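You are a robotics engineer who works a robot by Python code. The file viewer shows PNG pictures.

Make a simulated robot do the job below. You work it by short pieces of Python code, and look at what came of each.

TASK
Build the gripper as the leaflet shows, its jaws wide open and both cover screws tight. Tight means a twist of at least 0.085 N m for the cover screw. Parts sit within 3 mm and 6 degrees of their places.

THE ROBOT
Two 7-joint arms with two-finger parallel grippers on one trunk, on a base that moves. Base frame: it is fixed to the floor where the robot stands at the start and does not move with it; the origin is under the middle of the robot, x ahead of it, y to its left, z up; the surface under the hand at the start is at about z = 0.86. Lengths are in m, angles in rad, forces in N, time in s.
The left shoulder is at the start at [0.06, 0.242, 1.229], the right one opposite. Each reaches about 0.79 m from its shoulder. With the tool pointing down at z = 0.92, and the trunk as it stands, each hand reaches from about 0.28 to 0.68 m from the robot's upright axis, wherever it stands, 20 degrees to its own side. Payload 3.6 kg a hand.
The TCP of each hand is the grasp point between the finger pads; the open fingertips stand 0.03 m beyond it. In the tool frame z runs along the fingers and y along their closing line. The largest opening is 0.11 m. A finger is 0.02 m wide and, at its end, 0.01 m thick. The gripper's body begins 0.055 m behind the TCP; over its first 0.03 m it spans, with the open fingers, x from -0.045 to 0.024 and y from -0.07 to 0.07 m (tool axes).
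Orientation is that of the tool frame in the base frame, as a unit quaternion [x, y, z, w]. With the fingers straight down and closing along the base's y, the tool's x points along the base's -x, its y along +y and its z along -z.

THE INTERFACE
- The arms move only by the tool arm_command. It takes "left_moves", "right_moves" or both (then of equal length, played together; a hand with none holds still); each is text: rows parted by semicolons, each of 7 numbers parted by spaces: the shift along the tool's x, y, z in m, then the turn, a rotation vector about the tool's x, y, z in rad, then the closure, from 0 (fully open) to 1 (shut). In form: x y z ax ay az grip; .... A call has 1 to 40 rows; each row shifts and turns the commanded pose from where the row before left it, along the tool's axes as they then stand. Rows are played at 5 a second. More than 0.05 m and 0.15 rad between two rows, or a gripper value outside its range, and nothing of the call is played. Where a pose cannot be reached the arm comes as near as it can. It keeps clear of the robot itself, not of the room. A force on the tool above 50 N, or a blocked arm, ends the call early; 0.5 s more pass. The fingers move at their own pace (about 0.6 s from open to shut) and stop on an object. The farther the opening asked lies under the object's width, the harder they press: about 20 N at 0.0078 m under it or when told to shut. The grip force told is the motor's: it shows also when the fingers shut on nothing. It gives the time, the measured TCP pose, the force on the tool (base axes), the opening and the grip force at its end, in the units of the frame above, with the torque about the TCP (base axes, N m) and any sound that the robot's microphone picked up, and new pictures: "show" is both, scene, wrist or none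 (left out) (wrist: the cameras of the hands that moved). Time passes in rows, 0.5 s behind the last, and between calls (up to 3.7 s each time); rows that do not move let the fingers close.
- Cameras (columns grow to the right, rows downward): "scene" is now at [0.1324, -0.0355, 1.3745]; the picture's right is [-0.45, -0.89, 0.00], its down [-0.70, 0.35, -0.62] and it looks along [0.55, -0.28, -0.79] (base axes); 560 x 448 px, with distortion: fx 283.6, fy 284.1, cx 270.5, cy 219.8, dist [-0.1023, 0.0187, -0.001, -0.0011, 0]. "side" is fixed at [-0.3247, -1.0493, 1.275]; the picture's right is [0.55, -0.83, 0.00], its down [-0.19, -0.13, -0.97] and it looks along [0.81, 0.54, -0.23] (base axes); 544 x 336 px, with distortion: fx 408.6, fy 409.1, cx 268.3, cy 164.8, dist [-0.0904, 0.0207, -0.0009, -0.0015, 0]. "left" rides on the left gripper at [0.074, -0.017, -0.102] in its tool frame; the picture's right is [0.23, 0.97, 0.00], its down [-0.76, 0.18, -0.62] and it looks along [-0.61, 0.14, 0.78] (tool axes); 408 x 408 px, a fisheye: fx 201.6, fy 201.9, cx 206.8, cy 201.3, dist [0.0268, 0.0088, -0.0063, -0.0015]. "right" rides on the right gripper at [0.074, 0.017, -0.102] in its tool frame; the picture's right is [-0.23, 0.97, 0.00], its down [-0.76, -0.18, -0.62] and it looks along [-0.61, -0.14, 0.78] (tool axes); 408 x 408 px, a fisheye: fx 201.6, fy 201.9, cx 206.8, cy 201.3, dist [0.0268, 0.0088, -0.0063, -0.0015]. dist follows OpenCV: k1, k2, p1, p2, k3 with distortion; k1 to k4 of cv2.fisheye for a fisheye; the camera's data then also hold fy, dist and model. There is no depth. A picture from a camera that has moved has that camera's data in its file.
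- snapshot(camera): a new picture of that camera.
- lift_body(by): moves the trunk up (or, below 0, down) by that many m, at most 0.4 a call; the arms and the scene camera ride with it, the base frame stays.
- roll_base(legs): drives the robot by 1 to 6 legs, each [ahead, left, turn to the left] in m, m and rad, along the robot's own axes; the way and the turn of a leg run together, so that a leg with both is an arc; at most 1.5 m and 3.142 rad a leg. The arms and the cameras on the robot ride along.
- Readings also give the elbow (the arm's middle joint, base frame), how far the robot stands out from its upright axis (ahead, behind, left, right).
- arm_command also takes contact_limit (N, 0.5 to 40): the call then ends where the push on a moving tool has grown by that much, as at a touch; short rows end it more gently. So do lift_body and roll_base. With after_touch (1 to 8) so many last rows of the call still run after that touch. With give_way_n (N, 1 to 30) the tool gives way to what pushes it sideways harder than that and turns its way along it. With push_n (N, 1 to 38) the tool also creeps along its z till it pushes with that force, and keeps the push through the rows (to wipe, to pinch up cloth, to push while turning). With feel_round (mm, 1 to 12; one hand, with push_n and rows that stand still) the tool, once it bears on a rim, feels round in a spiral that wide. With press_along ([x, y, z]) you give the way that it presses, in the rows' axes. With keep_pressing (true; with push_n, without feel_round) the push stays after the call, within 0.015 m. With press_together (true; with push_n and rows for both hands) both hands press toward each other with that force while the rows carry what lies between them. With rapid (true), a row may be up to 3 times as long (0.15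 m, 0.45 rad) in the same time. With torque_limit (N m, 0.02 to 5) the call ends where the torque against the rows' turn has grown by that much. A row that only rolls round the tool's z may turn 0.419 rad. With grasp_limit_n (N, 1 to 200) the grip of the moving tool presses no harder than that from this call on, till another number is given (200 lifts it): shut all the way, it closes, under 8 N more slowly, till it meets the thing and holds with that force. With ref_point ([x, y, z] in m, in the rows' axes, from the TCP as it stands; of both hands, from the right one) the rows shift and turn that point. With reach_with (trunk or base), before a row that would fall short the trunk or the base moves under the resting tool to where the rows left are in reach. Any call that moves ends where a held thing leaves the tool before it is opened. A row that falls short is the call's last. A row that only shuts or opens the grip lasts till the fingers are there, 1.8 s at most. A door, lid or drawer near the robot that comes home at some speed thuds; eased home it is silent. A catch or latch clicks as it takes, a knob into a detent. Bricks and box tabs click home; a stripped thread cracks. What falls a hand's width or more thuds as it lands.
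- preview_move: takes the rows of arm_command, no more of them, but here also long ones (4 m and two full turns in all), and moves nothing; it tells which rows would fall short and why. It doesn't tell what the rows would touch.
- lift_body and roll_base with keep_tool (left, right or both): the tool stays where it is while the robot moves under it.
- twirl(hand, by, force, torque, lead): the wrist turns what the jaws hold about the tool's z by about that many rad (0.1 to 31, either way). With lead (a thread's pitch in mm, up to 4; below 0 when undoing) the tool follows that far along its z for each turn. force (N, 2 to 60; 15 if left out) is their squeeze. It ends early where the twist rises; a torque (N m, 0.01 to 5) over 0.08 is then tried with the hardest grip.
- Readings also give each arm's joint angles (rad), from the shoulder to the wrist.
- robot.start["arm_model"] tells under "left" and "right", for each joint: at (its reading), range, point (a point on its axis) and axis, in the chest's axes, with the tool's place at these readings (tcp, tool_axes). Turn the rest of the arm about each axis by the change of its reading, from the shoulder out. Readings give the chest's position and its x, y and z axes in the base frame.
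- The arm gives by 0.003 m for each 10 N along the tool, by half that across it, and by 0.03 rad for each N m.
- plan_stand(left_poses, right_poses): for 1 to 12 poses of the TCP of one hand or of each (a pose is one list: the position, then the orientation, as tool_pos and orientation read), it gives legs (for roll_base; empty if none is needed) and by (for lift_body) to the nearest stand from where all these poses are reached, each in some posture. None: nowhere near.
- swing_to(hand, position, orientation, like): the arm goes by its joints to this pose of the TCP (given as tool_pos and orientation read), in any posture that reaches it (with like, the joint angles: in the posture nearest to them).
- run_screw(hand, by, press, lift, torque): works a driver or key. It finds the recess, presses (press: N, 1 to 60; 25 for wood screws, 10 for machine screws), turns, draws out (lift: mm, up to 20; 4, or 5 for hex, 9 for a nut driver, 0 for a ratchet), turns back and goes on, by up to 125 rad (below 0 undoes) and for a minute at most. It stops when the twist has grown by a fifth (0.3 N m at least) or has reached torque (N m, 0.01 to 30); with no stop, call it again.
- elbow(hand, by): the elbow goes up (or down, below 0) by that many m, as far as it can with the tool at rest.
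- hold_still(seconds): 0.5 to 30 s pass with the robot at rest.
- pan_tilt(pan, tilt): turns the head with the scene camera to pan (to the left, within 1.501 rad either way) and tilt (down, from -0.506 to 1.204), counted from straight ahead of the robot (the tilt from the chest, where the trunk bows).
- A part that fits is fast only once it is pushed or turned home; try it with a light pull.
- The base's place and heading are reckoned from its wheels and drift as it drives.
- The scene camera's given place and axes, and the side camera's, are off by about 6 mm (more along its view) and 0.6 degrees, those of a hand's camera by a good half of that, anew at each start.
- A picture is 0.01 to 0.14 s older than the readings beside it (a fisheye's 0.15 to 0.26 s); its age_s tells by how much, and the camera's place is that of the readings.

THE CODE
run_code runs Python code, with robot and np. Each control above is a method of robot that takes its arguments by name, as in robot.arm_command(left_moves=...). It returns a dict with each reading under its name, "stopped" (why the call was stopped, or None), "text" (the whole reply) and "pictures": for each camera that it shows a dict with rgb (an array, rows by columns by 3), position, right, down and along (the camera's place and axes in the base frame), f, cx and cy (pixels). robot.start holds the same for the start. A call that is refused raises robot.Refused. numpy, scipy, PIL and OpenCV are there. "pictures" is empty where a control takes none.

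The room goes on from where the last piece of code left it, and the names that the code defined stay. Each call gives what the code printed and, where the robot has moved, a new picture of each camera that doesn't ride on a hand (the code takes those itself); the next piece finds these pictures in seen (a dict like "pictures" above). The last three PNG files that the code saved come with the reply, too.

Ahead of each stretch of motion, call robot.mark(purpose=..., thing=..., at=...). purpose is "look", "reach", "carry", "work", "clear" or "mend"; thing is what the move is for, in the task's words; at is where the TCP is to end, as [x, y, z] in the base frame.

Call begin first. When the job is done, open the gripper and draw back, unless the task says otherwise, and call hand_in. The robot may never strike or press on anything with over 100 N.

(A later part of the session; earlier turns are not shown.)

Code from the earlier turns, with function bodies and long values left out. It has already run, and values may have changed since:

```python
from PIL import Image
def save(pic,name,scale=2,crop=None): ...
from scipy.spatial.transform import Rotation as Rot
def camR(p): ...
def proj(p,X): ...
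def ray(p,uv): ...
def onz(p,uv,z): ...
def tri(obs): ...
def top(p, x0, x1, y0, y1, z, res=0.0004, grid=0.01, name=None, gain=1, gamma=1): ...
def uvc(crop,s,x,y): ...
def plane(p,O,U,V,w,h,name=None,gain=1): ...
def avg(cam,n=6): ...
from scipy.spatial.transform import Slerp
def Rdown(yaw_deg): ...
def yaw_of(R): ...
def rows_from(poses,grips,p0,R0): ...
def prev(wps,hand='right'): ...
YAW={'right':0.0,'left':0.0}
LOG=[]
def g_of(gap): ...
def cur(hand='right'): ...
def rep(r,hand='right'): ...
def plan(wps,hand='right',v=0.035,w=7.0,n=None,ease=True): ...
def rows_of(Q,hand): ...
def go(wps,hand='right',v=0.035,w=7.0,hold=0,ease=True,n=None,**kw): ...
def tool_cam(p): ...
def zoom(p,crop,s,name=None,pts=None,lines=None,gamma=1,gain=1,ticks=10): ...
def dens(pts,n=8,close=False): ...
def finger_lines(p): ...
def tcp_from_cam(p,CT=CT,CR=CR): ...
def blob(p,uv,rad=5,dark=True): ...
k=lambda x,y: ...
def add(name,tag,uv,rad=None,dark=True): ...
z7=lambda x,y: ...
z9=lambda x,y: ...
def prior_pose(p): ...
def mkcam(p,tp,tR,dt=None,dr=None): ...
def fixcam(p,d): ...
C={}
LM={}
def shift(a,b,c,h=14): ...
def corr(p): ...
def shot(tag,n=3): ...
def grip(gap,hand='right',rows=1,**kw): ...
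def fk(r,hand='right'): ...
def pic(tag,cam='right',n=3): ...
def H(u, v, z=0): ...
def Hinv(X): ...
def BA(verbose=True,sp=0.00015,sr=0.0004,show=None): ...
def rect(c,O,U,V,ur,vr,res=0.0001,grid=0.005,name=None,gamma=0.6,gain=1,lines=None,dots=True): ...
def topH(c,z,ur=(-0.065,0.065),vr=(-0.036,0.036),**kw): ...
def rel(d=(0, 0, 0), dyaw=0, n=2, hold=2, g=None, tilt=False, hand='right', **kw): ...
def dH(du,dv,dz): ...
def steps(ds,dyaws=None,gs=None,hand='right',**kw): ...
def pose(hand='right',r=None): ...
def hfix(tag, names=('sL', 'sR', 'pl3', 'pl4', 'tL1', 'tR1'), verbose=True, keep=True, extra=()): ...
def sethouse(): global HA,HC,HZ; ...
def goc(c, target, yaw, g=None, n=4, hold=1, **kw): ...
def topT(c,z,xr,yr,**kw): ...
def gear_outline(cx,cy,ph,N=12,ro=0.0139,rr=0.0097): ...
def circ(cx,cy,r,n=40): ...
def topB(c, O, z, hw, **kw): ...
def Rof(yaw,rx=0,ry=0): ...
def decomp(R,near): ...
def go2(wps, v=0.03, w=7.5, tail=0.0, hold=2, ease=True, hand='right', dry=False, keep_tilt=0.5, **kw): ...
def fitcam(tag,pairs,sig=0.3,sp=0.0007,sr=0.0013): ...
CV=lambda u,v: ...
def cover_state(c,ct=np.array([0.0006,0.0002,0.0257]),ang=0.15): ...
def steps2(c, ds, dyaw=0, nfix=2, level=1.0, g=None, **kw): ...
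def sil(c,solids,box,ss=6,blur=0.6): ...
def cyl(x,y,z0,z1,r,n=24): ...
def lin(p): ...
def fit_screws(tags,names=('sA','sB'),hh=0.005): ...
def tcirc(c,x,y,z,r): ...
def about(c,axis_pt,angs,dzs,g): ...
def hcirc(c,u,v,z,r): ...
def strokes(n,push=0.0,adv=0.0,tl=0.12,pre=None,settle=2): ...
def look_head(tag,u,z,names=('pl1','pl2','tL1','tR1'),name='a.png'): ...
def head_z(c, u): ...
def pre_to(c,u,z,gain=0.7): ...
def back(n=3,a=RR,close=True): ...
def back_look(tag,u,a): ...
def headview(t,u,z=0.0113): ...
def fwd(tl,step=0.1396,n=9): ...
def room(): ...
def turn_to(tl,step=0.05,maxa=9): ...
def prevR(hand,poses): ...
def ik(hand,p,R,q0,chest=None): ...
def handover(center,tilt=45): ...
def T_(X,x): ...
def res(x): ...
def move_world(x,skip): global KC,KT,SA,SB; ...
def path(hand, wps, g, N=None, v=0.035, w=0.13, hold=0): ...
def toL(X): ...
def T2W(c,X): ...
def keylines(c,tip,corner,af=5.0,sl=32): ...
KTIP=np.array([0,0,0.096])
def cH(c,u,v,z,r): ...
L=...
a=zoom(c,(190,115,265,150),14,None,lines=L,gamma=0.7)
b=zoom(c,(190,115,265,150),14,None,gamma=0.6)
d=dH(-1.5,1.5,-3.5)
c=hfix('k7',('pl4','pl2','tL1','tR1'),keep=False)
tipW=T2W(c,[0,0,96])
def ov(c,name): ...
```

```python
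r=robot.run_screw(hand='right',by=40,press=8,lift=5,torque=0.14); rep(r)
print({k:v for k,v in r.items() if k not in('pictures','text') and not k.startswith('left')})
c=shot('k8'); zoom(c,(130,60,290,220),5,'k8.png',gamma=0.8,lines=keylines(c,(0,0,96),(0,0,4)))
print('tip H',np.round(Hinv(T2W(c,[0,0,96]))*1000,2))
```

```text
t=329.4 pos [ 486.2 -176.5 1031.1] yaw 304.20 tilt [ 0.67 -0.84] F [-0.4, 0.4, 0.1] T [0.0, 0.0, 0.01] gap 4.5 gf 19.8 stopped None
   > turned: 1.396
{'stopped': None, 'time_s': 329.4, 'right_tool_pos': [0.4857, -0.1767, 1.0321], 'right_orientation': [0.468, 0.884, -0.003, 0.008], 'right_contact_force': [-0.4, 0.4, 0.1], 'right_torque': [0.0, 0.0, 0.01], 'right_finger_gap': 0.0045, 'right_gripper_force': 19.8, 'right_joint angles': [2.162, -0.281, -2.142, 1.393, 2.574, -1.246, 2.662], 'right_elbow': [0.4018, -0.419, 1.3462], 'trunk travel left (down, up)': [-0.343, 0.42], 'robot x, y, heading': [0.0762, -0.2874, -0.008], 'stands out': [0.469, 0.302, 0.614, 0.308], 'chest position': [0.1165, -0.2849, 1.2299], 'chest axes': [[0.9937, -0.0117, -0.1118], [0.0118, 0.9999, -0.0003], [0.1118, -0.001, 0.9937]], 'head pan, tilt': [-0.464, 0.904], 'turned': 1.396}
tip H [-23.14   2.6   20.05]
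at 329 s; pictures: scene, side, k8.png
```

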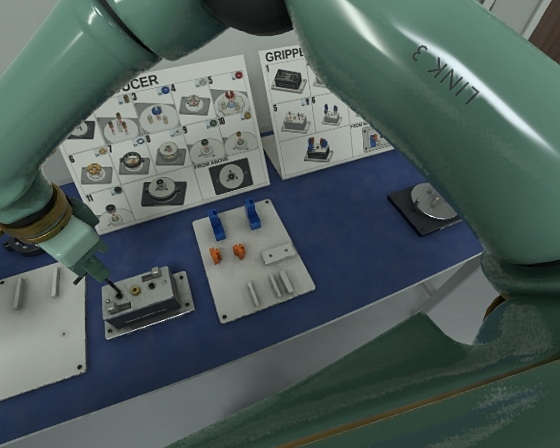

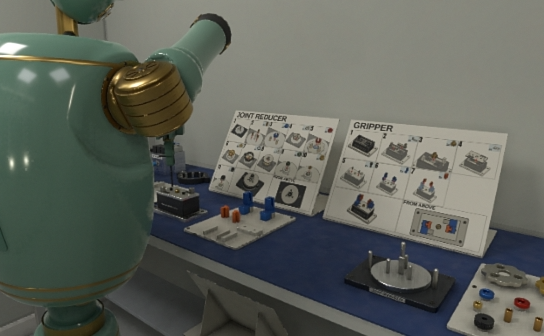

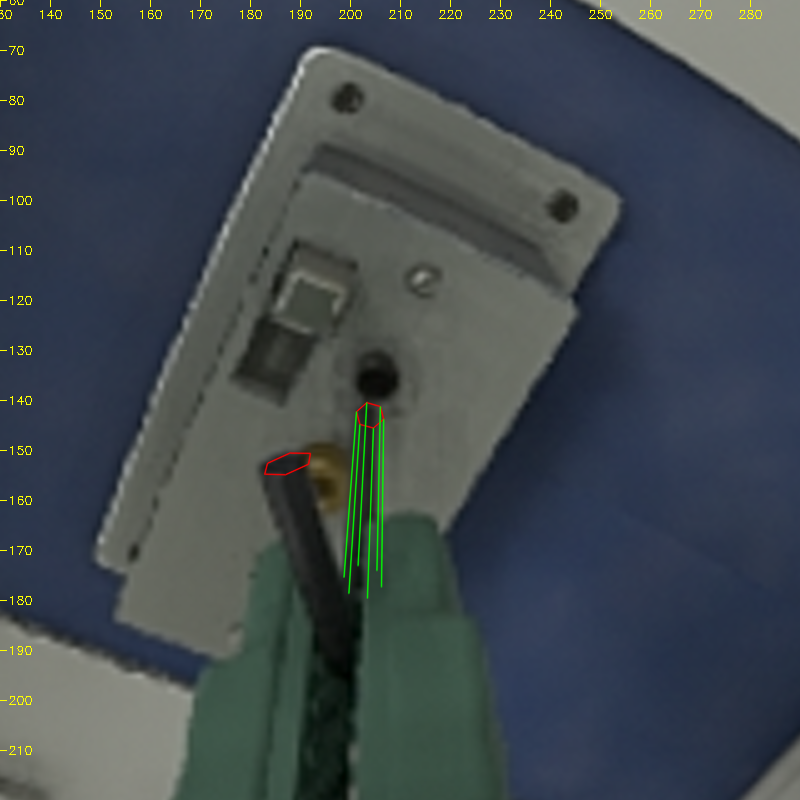

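```python
print(r['text'])
c=C['k8']
for n in ('pl1','pl2','pl3','pl4','tL1','tR1','tL2'): print(n,np.round(proj(c,LM[n]),1))
zoom(c,(0,0,408,408),2.2,'k8f.png',gamma=0.8,ticks=50,pts=[proj(c,LM[n]) for n in ('pl1','pl2','pl3','pl4','tL1','tR1','tL2')])
a=zoom(c,(178,122,218,172),16,None,lines=keylines(c,(0,0,96),(0,0,4))[:1]+keylines(c,(0,0,96),(0,0,4))[-1:],gamma=0.7); b=zoom(c,(178,122,218,172),16,None,gamma=0.5)
Image.fromarray(np.hstack([a,b])).save('k8z.png')
```

```text
time_s: 329.4
left_tool_pos: [0.4589, 0.0349, 1.0387]
left_orientation: [0.681, 0.624, -0.282, 0.258]
left_contact_force: [0.2, -0.1, 0.5]
left_torque: [0.02, 0.0, -0.02]
left_finger_gap: 0.0258
left_gripper_force: 0.1
left_joint angles: [0.766, 1.436, -0.749, 1.895, 2.66, -1.545, -0.908]
left_elbow: [0.1966, 0.2633, 1.1912]
right_tool_pos: [0.4857, -0.1767, 1.0321]
right_orientation: [0.468, 0.884, -0.003, 0.008]
right_contact_force: [-0.4, 0.4, 0.1]
right_torque: [0.0, 0.0, 0.01]
right_finger_gap: 0.0045
right_gripper_force: 19.8
right_joint angles: [2.162, -0.281, -2.142, 1.393, 2.574, -1.246, 2.662]
right_elbow: [0.4018, -0.419, 1.3462]
trunk travel left (down, up): [-0.343, 0.42]
robot x, y, heading: [0.0762, -0.2874, -0.008]
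stands out: [0.469, 0.302, 0.614, 0.308]
chest position: [0.1165, -0.2849, 1.2299]
chest axes: [[0.9937, -0.0117, -0.1118], [0.0118, 0.9999, -0.0003], [0.1118, -0.001, 0.9937]]
head pan, tilt: [-0.464, 0.904]
turned: 1.396
pl1 [157.8 170.7]
pl2 [193.9 184.7]
pl3 [197.9  79.3]
pl4 [241.1 101.2]
tL1 [184.7  22.3]
tR1 [123.3 187.2]
tL2 [386.2  29.8]
at 329 s; pictures: k8f.png, k8z.png
```

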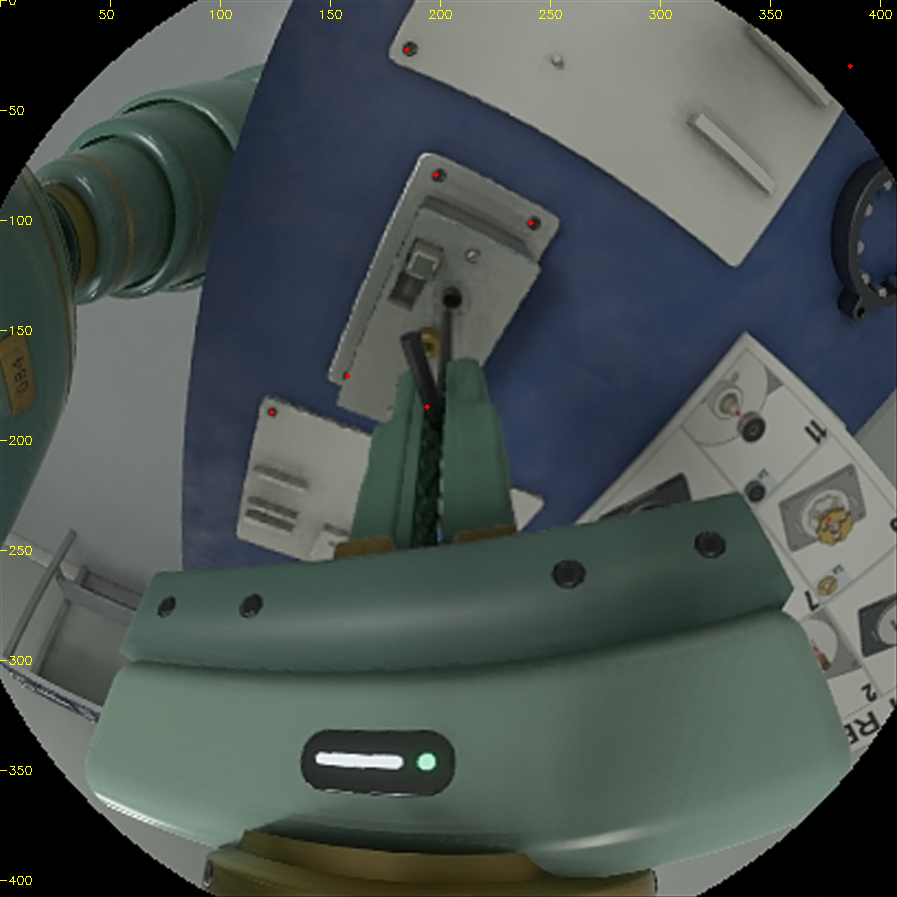

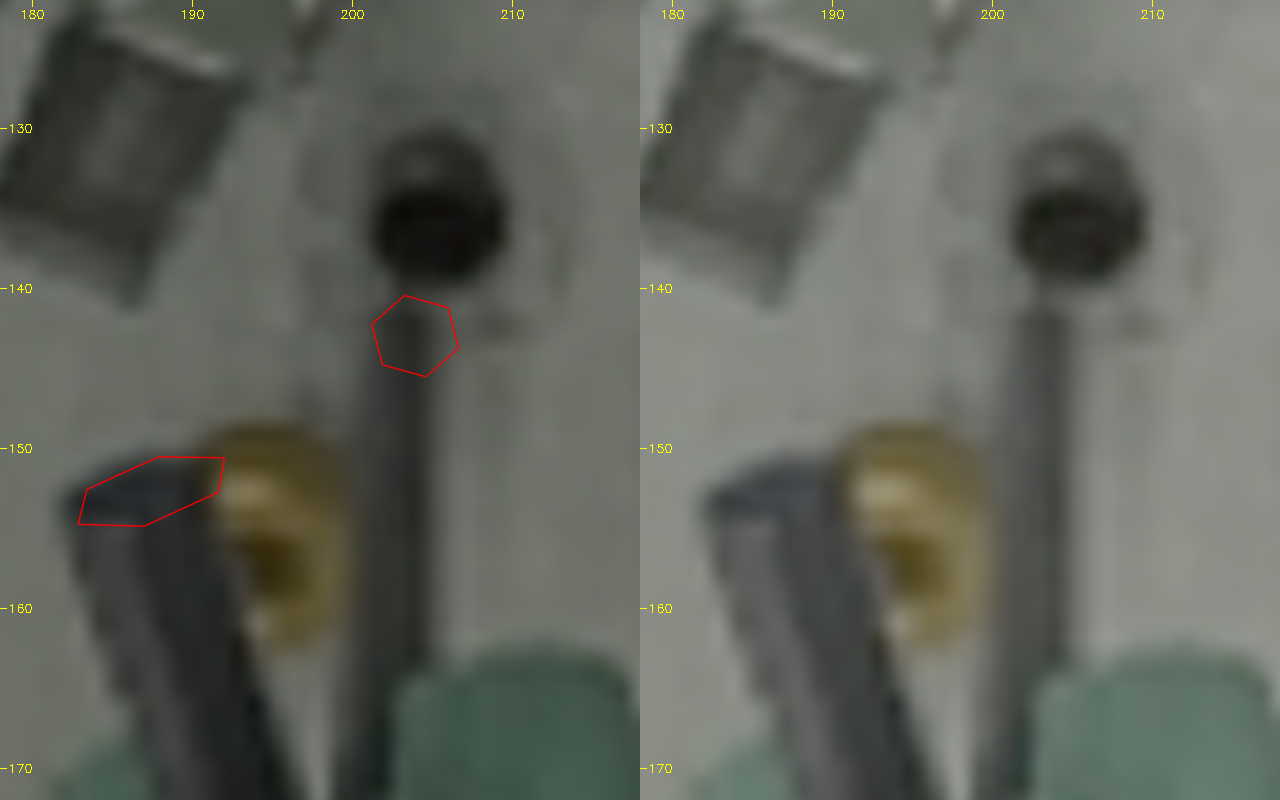

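```python
c=hfix('k8',('pl3','pl4','tL1','tR1'),keep=False)
print('tip H',np.round(Hinv(T2W(c,[0,0,96]))*1000,2), decomp(c['tR'],304))
L=[cH(c,-0.0279,0,0.0143,0.0047),(cH(c,-0.0279,0,0.0093,0.0047),(0,255,255)),cH(c,0,0,0.0115,0.007),cH(c,-0.0497,0,0.008,0.003)]+keylines(c,(0,0,96),(0,0,4))[:1]
a=zoom(c,(185,110,225,165),16,None,lines=L,gamma=0.7); b=zoom(c,(185,110,225,165),16,None,gamma=0.5)
Image.fromarray(np.hstack([a,b])).save('k8z.png')
for q in LOG[-8:]: print(q['time_s'],q['robot x, y, heading'],q['chest position'],q['chest axes'][0],q['right_joint angles'])
```

```text
k8 fix [-1.28 -0.43 -0.2 ] [-0.02  0.03  0.05] TCP H [-2.3900e+01  1.1000e-01  1.1583e+02] yawH -50.31 [('pl3', [-0.2, -0.3]), ('pl4', [-0.2, -0.1]), ('tL1', [-0.1, 0.2]), ('tR1', [0.4, 0.2])]
tip H [-22.56   1.32  19.85] (np.float64(304.2460556011122), np.float64(-0.015005486679459652), np.float64(-0.011226096024884983))
260.1 [0.0762, -0.2873, -0.008] [0.1159, -0.285, 1.2285] [0.9937, -0.0117, -0.1117] [1.447, 1.08, -1.431, 2.279, 1.997, -1.0, -1.71]
260.8 [0.0762, -0.2874, -0.008] [0.1159, -0.285, 1.2285] [0.9937, -0.0117, -0.1117] [1.445, 1.08, -1.431, 2.281, 1.991, -0.997, -1.709]
260.8 [0.0762, -0.2874, -0.008] [0.1159, -0.285, 1.2285] [0.9937, -0.0117, -0.1117] [1.445, 1.08, -1.431, 2.281, 1.991, -0.997, -1.709]
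264.2 [0.0762, -0.2874, -0.008] [0.1167, -0.2847, 1.2307] [0.9937, -0.0117, -0.111] [1.443, 1.08, -1.431, 2.279, 1.99, -0.995, -1.709]
264.2 [0.0762, -0.2874, -0.008] [0.1167, -0.2847, 1.2307] [0.9937, -0.0117, -0.111] [1.443, 1.08, -1.431, 2.279, 1.99, -0.995, -1.709]
267.3 [0.0762, -0.2873, -0.008] [0.1169, -0.2845, 1.2307] [0.9937, -0.0117, -0.1112] [1.836, -0.154, -1.759, 1.388, 2.265, -1.672, -1.049]
268.6 [0.0762, -0.2874, -0.008] [0.1169, -0.2845, 1.2307] [0.9937, -0.0117, -0.1112] [1.826, -0.157, -1.761, 1.374, 2.257, -1.67, -1.059]
329.4 [0.0762, -0.2874, -0.008] [0.1165, -0.2849, 1.2299] [0.9937, -0.0117, -0.1118] [2.162, -0.281, -2.142, 1.393, 2.574, -1.246, 2.662]
at 329 s; pictures: k8z.png
```

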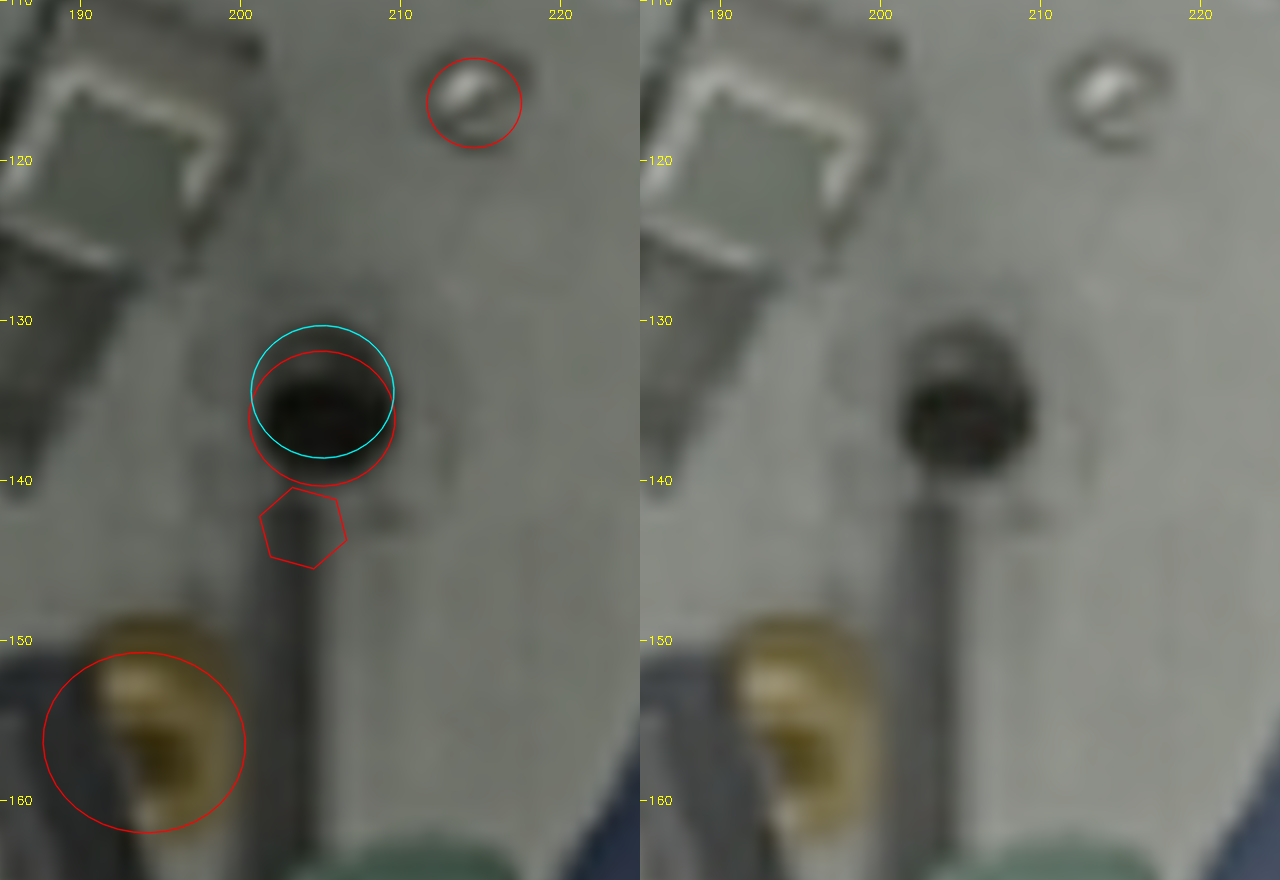

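```python
YAW['right']=yaw_of(c['tR'])-360*round((yaw_of(c['tR'])+56)/360); print(YAW)
robot.mark(purpose='work',thing='left cover screw',at=H(-0.0279,0,0.0143+0.096).tolist())
def rollrows(deg,g=1.0,ease=True):
    # deg>0: clockwise from above (tighten)
    a=np.radians(deg); n=int(np.ceil(abs(a)/0.41))+(1 if ease else 0)
    w=np.ones(n)
    if ease and n>2: w[0]=w[-1]=0.5
    return ['0 0 0 0 0 %.4f %.3f'%(a*x/w.sum(),g) for x in w]
p0,R0=c['tp'],c['tR']; tgt=H(-0.0279,0.0002,0.0143+0.096+0.004); y0=YAW['right']
Rm=Slerp([0,1],Rot.concatenate([R0,Rdown(y0+12)]))
rows=rows_from([(p0+(tgt-p0)*0.5,Rm(0.5)),(tgt,Rm(1.0))],[1,1],p0,R0).split('; ')
rows+=rollrows(-(262-(y0+12)))+['0 0 0 0 0 0 1']*3
txt='; '.join(rows); print(robot.preview_move(right_moves=txt)['text'])
r=robot.arm_command(right_moves=txt); YAW['right']=262; rep(r); print(r['right_joint angles'])
c=shot('k9'); zoom(c,(0,0,408,408),2.2,'k9f.png',gamma=0.8,ticks=50,pts=[proj(c,LM[n]) for n in ('pl1','pl2','pl3','pl4','tL1','tR1','tL2')])
```

```text
{'right': np.float64(-55.753496307122575), 'left': np.float64(-95.01210370894398)}
every row is in reach
t=333.7 pos [ 486.  -173.4 1029.4] yaw 261.95 tilt [ 0.17 -0.02] F [0.4, 0.1, 0.2] T [0.01, -0.01, 0.0] gap 4.5 gf 20.3 stopped None
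   > right joints allow a turn about the tool's z of: [6.109, -1.047]
[1.365, -0.185, -1.243, 1.382, 2.073, -2.389, -2.227]
at 334 s; pictures: scene, side, k9f.png
```

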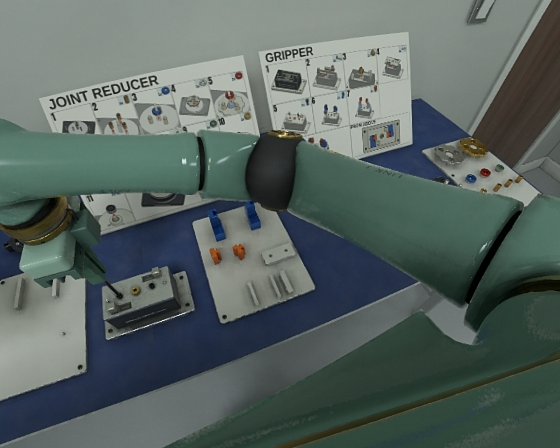

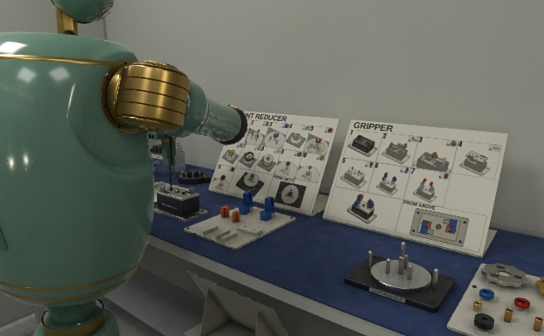

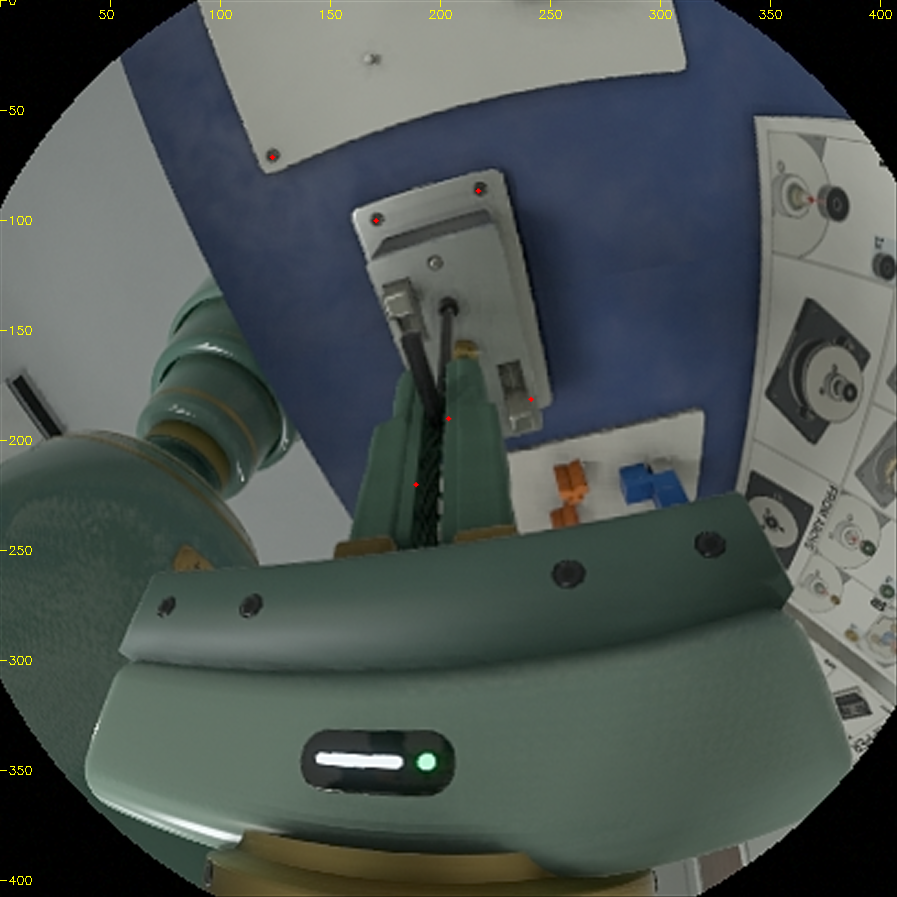

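```python
c=hfix('k9',('pl3','pl4','tL1'),keep=False)
print('tip H',np.round(Hinv(T2W(c,[0,0,96]))*1000,2), decomp(c['tR'],262))
def ov(c,name,u=-0.0279,zh=0.0143,tip=(0,0,96)):
    L=[cH(c,u,0,zh,0.0045),(cH(c,u,0,zh-0.005,0.0045),(0,255,255))]+keylines(c,tip,(0,0,4))[:1]
    a=zoom(c,(189,127,219,167),20,None,lines=L,gamma=0.7); b=zoom(c,(189,127,219,167),20,None,gamma=0.6)
    Image.fromarray(np.hstack([a,b])).save(name)
ov(c,'k9z.png')
```

```text
k9 fix [-0.86 -0.47 -0.14] [-0.02  0.02  0.  ] TCP H [-2.6900e+01 -1.0000e-02  1.1421e+02] yawH -92.61 [('pl3', [-0.1, -0.0]), ('pl4', [-0.3, 0.3]), ('tL1', [0.2, 0.0])]
tip H [-26.86   0.25  18.21] (np.float64(261.95594015624704), np.float64(-0.0007261615448935091), np.float64(-0.0026260978378496824))
at 334 s; pictures: k9z.png
```

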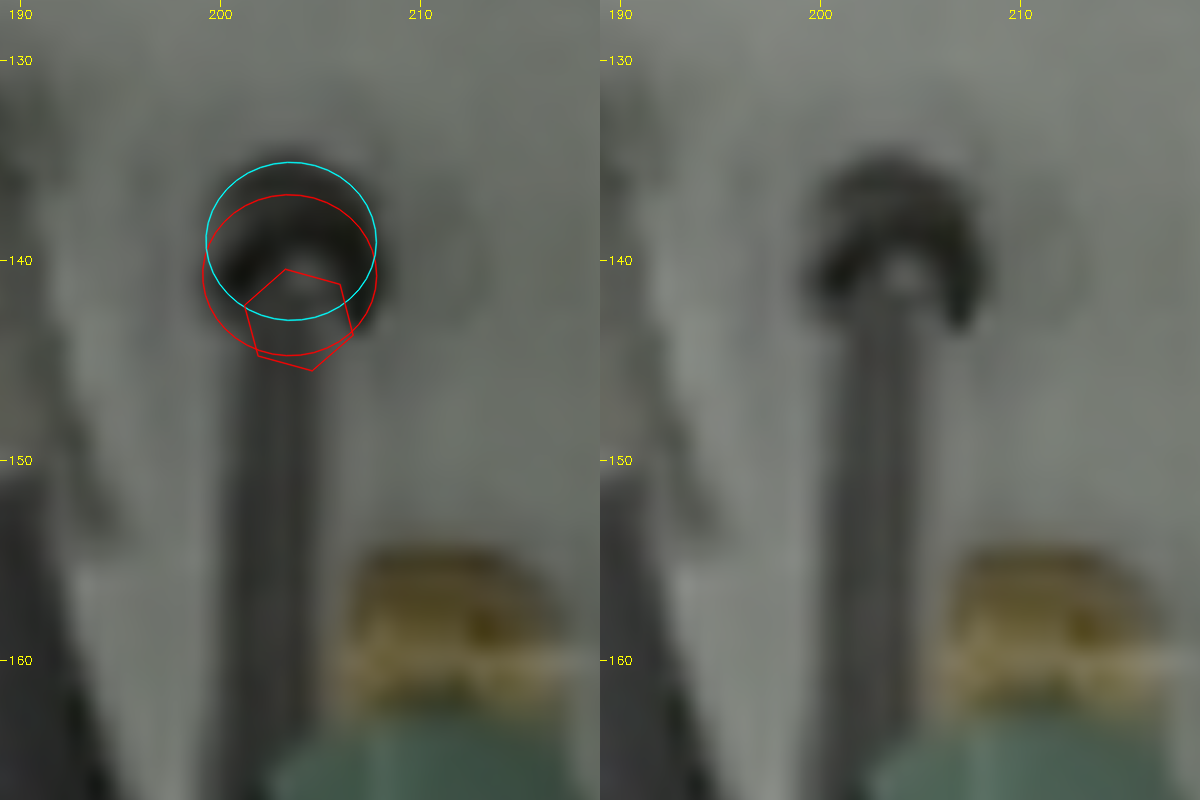

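```python
d=dH(-1.3,0,0)
r=steps2(c,[d+dH(0,0,-1)]+[dH(0,0,-1)]*7,nfix=1,g=1.0,contact_limit=3)
shot('k10'); c=hfix('k10',('pl3','pl4','tL1'),keep=False)
print('tip H',np.round(Hinv(T2W(c,[0,0,96]))*1000,2), decomp(c['tR'],262))
ov(c,'k10z.png')
```

```text
t=335.4 pos [ 485.9 -171.2 1025.2] yaw 261.94 tilt [ 0.15 -0.07] F [0.6, -0.6, 0.5] T [-0.01, 0.03, -0.01] gap 4.5 gf 19.8 stopped stopped in row 6 (right hand): the force on the tool changed by as much as was asked; the commanded pose now lies on the row's line, as far along as the tool got
   > right joints allow a turn about the tool's z of: [6.109, -0.873]
   > stopped in row 6 (right hand): the force on the tool changed by as much as was asked; the commanded pose now lies on the row's line, as far along as the tool got
   H [-29.67   0.54 110.16] yawH -92.63
k10 fix [-0.66 -0.21 -0.01] [-0.01  0.02 -0.  ] TCP H [-2.9400e+01 -1.0000e-01  1.1015e+02] yawH -92.63 [('pl3', [-0.1, -0.0]), ('pl4', [-0.2, 0.2]), ('tL1', [0.1, -0.0])]
tip H [-29.29   0.14  14.15] (np.float64(261.935250030776), np.float64(-0.0013106347560571585), np.float64(-0.0023752282215460984))
at 335 s; pictures: scene, side, k10z.png
```

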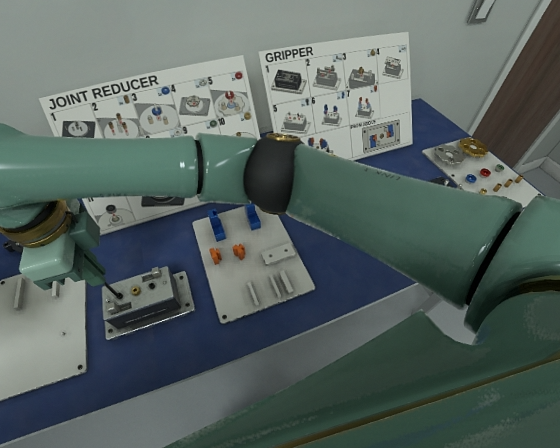

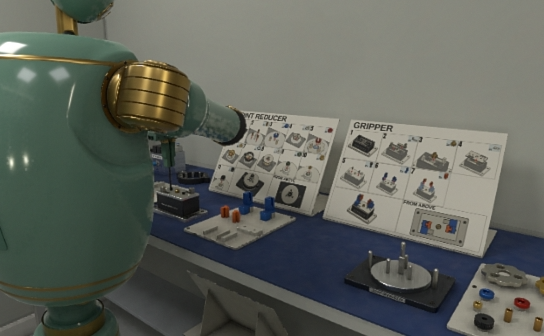

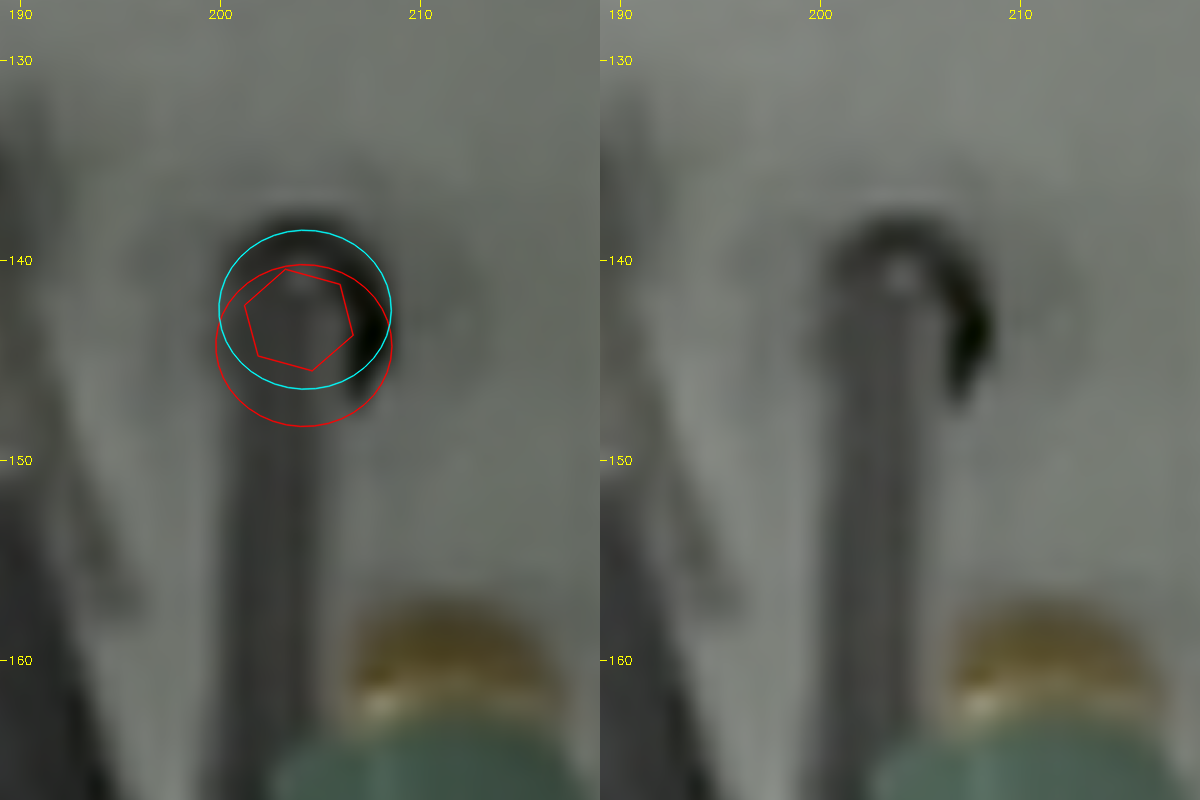

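```python
def seek(d0,deg,n,rad=0.0,push=5,turns=2,hold=2,**kw):
    p0,R0=pose(); ps=[]
    for i in range(1,n+1):
        f=i/n; a=2*np.pi*turns*f; rr=rad*np.sin(np.pi*f)
        ps.append((p0+np.array(d0)*min(1,i/3)+rr*np.array([np.cos(a),np.sin(a),0]),R0*Rot.from_rotvec([0,0,np.radians(deg)*f])))
    ps+=[ps[-1]]*hold
    r=robot.arm_command(right_moves=rows_from(ps,[1]*len(ps),p0,R0),push_n=push,**kw); YAW['right']-=deg; rep(r)
    p1,R1=pose(); print('tip H',np.round(Hinv(p1+R1.apply(KTIP))*1000,2)); return r
r=seek(dH(0.6,0,0),66,11,rad=0.0006,push=5)
c=shot('k11'); ov(c,'k11z.png')
```

```text
t=338.2 pos [ 486.3 -171.5 1025.2] yaw 196.34 tilt [0.24 0.14] F [1.9, 0.0, 5.6] T [0.0, -0.06, 0.0] gap 4.5 gf 20.1 stopped None
   > right joints allow a turn about the tool's z of: [4.887, -2.094]
tip H [-29.64   1.35  14.19]
at 338 s; pictures: scene, side, k11z.png
```

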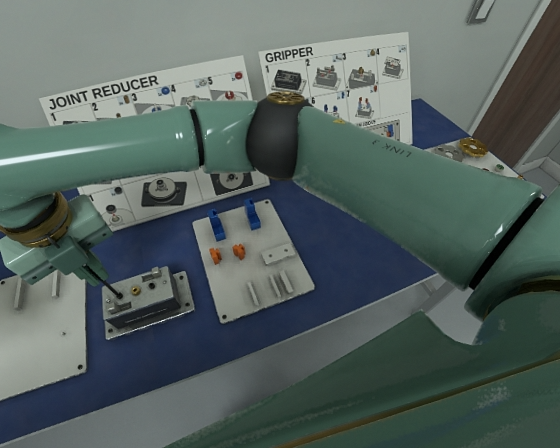

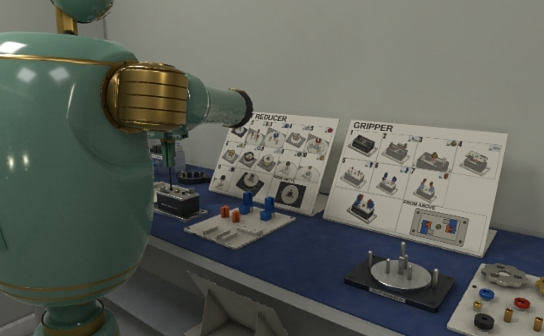

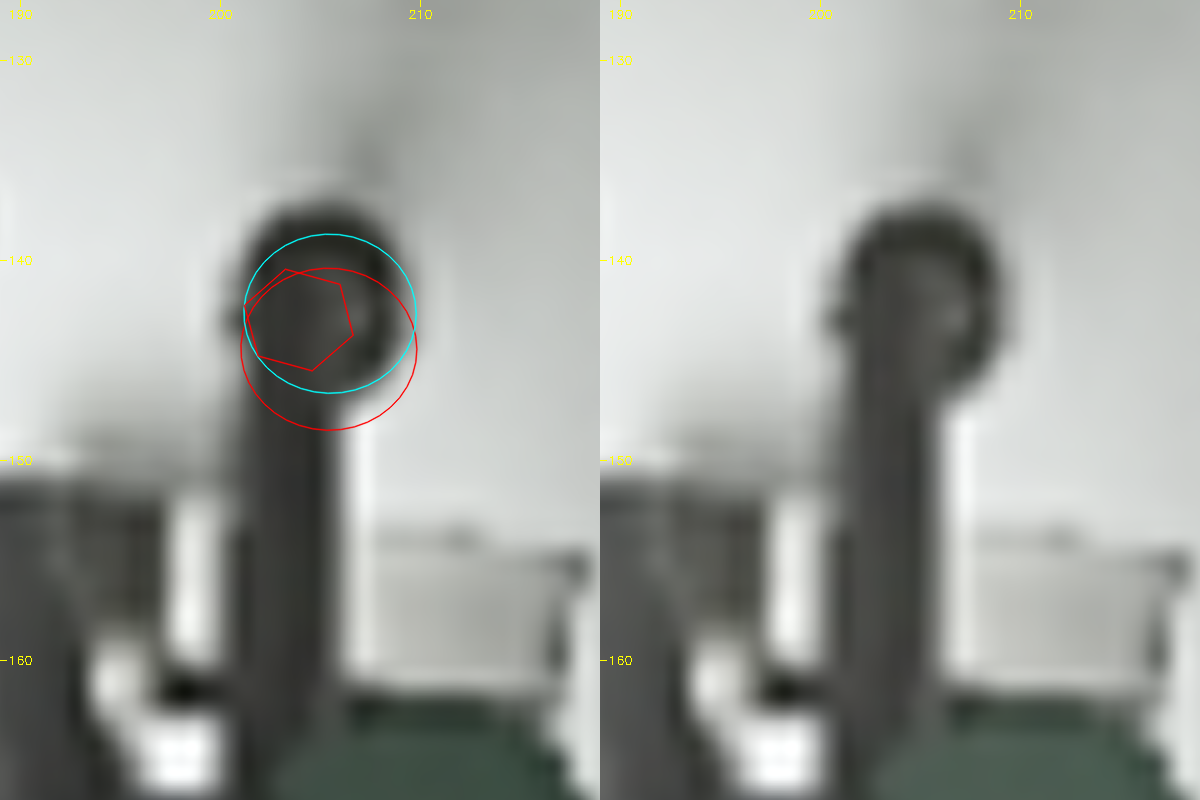

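```python
c=C['k11']; d=c['tR'].apply([-0.23,0.97,0])*0.0015; d[2]=0; print(d)
r=seek(d,70,14,rad=0.0006,push=4)
c=shot('k12'); ov(c,'k12z.png')
```

```text
[ 7.83215111e-05 -1.49328658e-03  0.00000000e+00]
t=341.6 pos [ 486.7 -172.3 1023.8] yaw 125.77 tilt [-0.01  0.12] F [-0.2, -0.5, 3.5] T [0.06, 0.01, -0.01] gap 4.5 gf 20.0 stopped None
   > right joints allow a turn about the tool's z of: [3.665, -3.316]
tip H [-28.79   1.39  12.77]
at 342 s; pictures: scene, side, k12z.png
```

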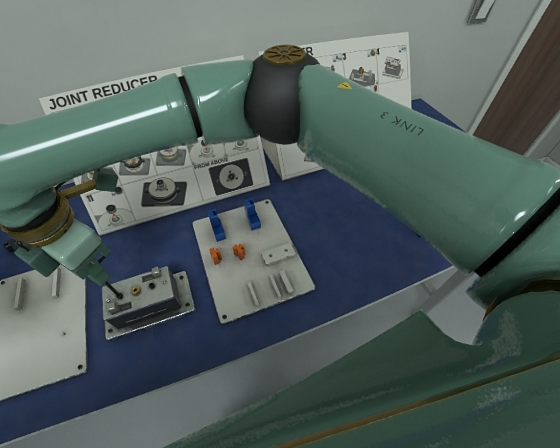

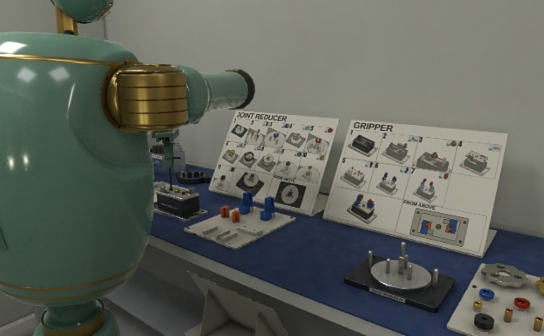

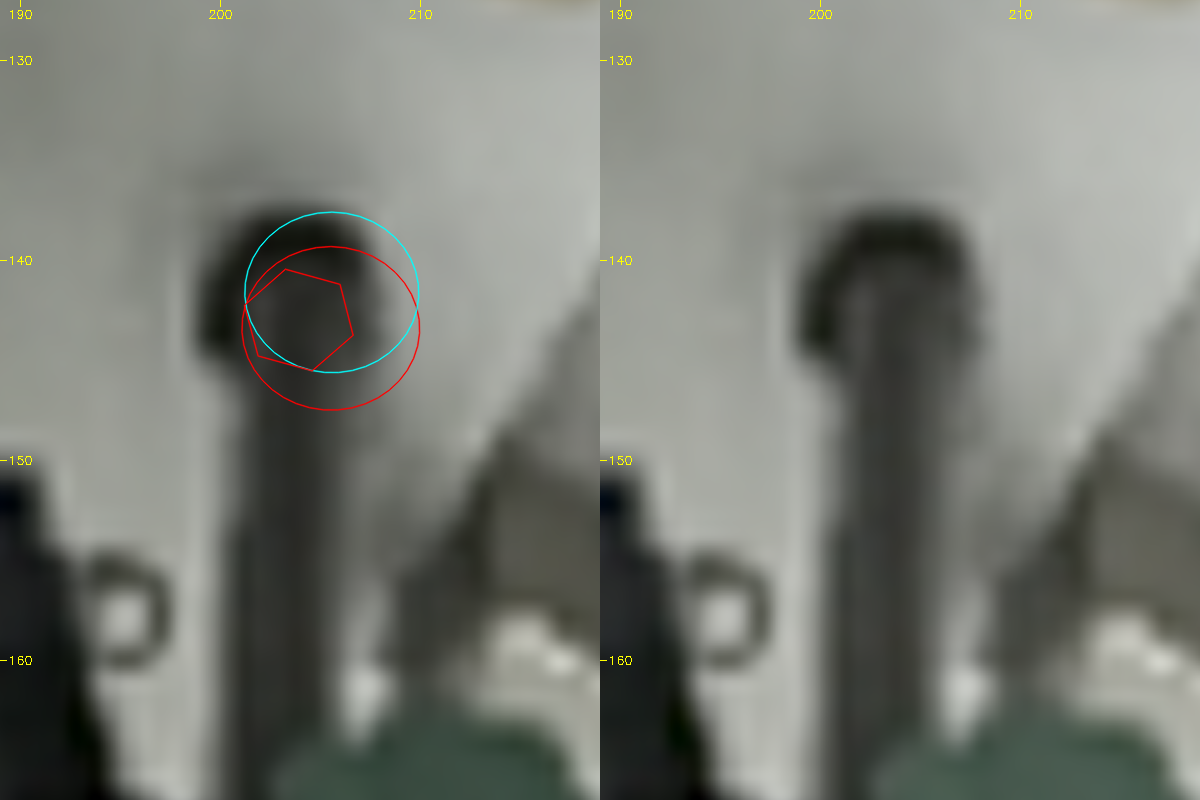

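```python
c=C['k12']
zoom(c,(0,0,408,408),2.2,'k12f.png',gamma=0.8,ticks=50,pts=[proj(c,LM[n]) for n in ('pl1','pl2','pl3','pl4','tL1','tR1','tL2','tR2','hA','hB')])
c=hfix('k11',('pl4','pl2','tL1'),keep=False); print('tip H',np.round(Hinv(T2W(c,[0,0,96]))*1000,2))
c=hfix('k12',('pl1','pl2','tR1'),keep=False); print('tip H',np.round(Hinv(T2W(c,[0,0,96]))*1000,2))
```

```text
k11 fix [-0.18 -0.87  0.29] [-0.02  0.01  0.05] TCP H [-28.49   0.88 110.47] yawH -158.17 [('pl4', [-0.1, 0.8]), ('pl2', [0.5, -0.9]), ('tL1', [0.1, 0.2])]
tip H [-28.74   1.25  14.48]
k12 fix [-0.37 -0.61 -0.03] [-0.02  0.01  0.02] TCP H [-27.95   1.11 108.74] yawH 131.22 [('pl1', [0.1, -0.1]), ('pl2', [0.2, 0.3]), ('tR1', [-0.0, -0.5])]
tip H [-28.12   1.06  12.74]
at 342 s; pictures: k12f.png
```

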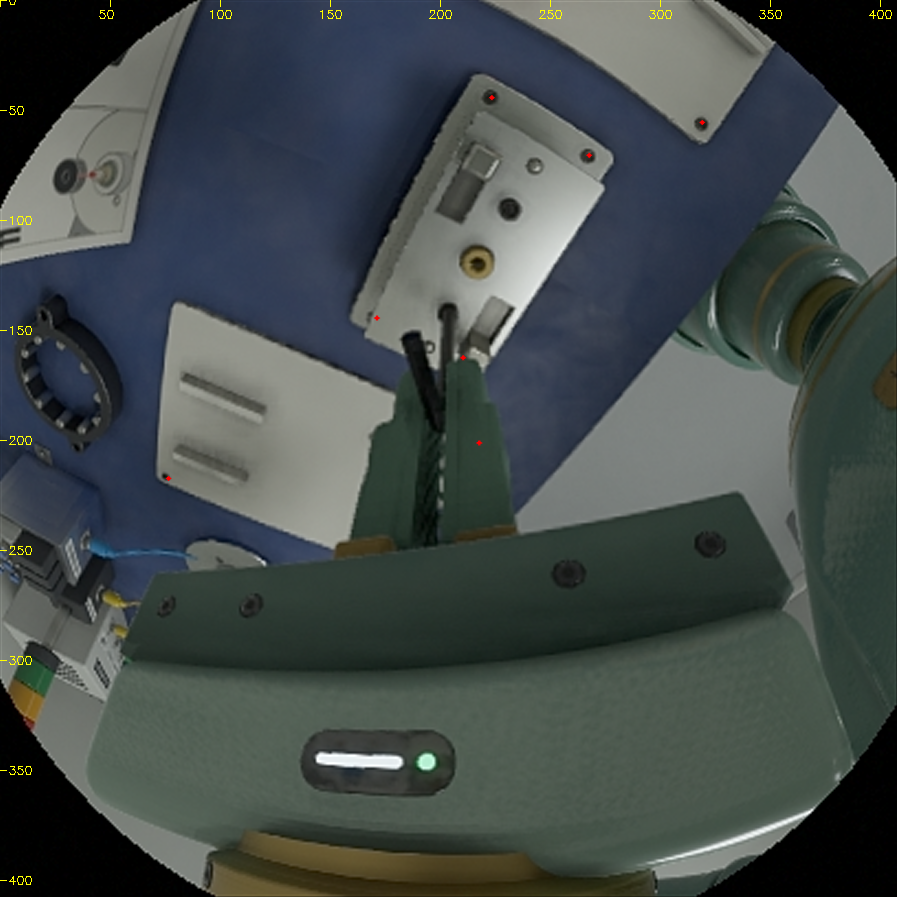

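```python
def turn(deg,push=6,tl=0.14,step=0.3,hold=2):
    a=np.radians(deg); n=int(np.ceil(abs(a)/step))
    rows=['0 0 0 0 0 %.4f 1'%(a/n)]*n+['0 0 0 0 0 0 1']*hold
    y0=YAW['right']; r=robot.arm_command(right_moves='; '.join(rows),push_n=push,torque_limit=tl)
    import re
    m=re.search(r'row (\d+)',r['stopped'] or ''); YAW['right']=y0-(deg if not m else deg*min(1,int(m.group(1))/n)); rep(r)
    p1,R1=pose(); print('tip H',np.round(Hinv(p1+R1.apply(KTIP))*1000,2),'turned %.1f'%(y0-YAW['right']),r['right_joint angles']); return r
r=turn(175)
c=shot('k13'); c=hfix('k13',('pl3','pl4','tL1','tR1'),keep=False); print('tip H',np.round(Hinv(T2W(c,[0,0,96]))*1000,2)); ov(c,'k13z.png')
```

```text
t=344.4 pos [ 486.5 -173.2 1023.5] yaw -49.25 tilt [0.06 0.37] F [-1.4, -0.6, 5.9] T [0.04, 0.04, -0.03] gap 4.5 gf 19.3 stopped None
   > right joints allow a turn about the tool's z of: [0.698, -6.283]
tip H [-28.32   1.36  12.47] turned 175.0 [2.11, -0.267, -2.119, 1.382, 2.524, -1.248, 2.564]
k13 fix [-1.8  -0.14 -0.08] [-0.01  0.03  0.08] TCP H [-27.38  -0.46 108.39] yawH -43.73 [('pl3', [-0.3, -0.5]), ('pl4', [-0.1, -0.3]), ('tL1', [-0.3, 0.1]), ('tR1', [0.5, 0.6])]
tip H [-27.98  -0.48  12.39]
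at 344 s; pictures: scene, side, k13z.png
```

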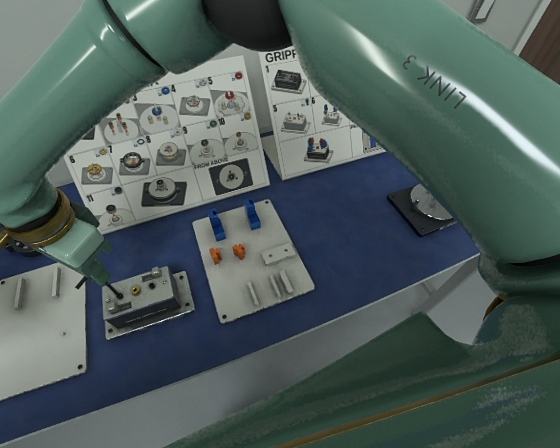

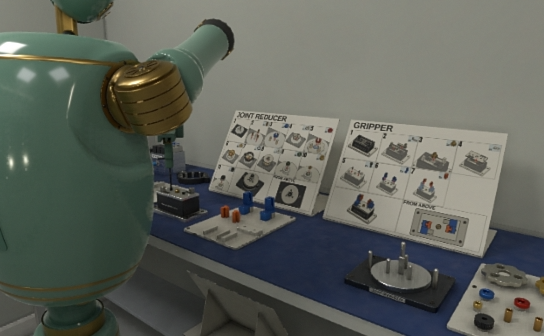

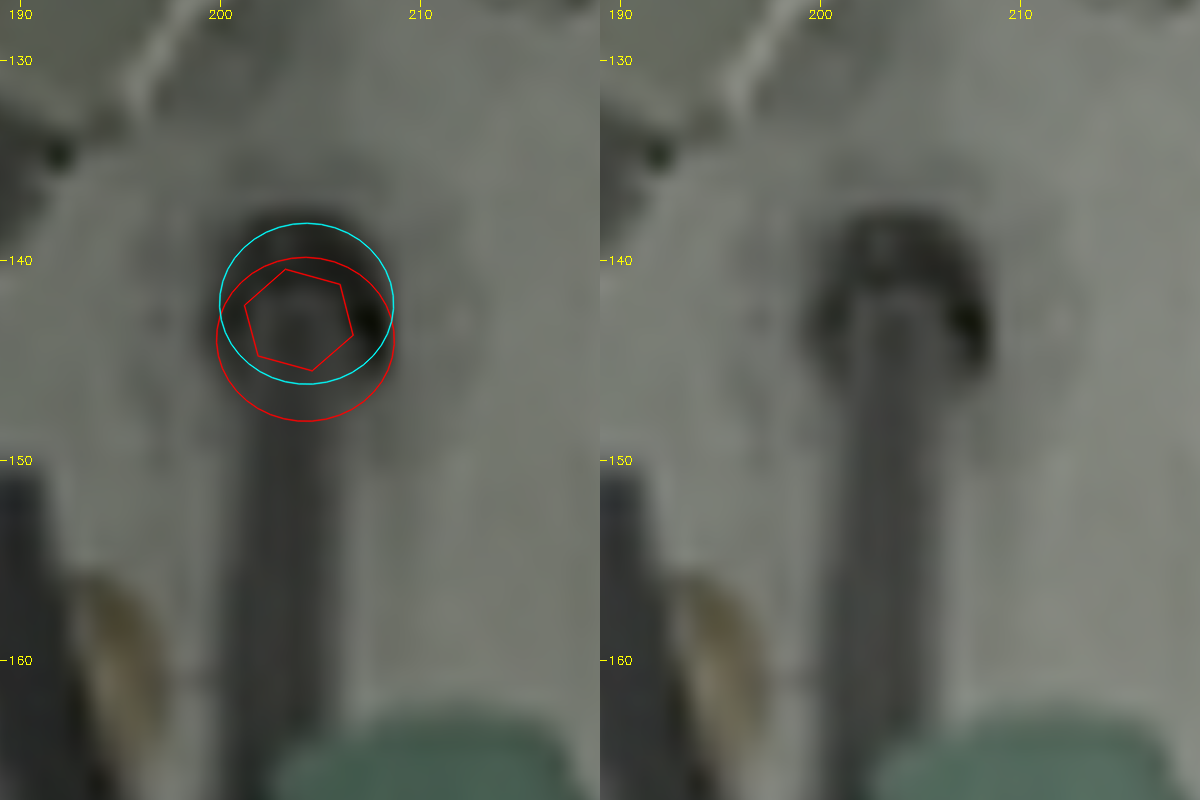

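```python
def rewind(deg=300,lift=0.006,down=0.0):
    rows=['0 0 %.4f 0 0 0 1'%(-lift/2)]*2+rollrows(-deg)
    if down: rows+=['0 0 %.4f 0 0 0 1'%down]
    rows+=['0 0 0 0 0 0 1']*2
    r=robot.arm_command(right_moves='; '.join(rows)); YAW['right']+=deg; rep(r); return r
r=rewind()
shot('k14'); c=hfix('k14',('pl3','pl4','tL1'),keep=False); print('tip H',np.round(Hinv(T2W(c,[0,0,96]))*1000,2)); ov(c,'k14z.png',zh=0.0138)
```

```text
t=348.1 pos [ 486.9 -173.  1027.4] yaw 251.02 tilt [-0.16  0.17] F [0.9, 0.4, -0.2] T [0.0, 0.01, 0.01] gap 4.5 gf 20.0 stopped None
   > right joints allow a turn about the tool's z of: [5.934, -1.222]
k14 fix [-0.3  -0.46 -0.23] [-0.02  0.   -0.01] TCP H [-27.5    1.44 112.16] yawH -103.55 [('pl3', [-0.1, -0.0]), ('pl4', [-0.2, 0.6]), ('tL1', [0.4, -0.3])]
tip H [-27.73   1.14  16.16]
at 348 s; pictures: scene, side, k14z.png
```

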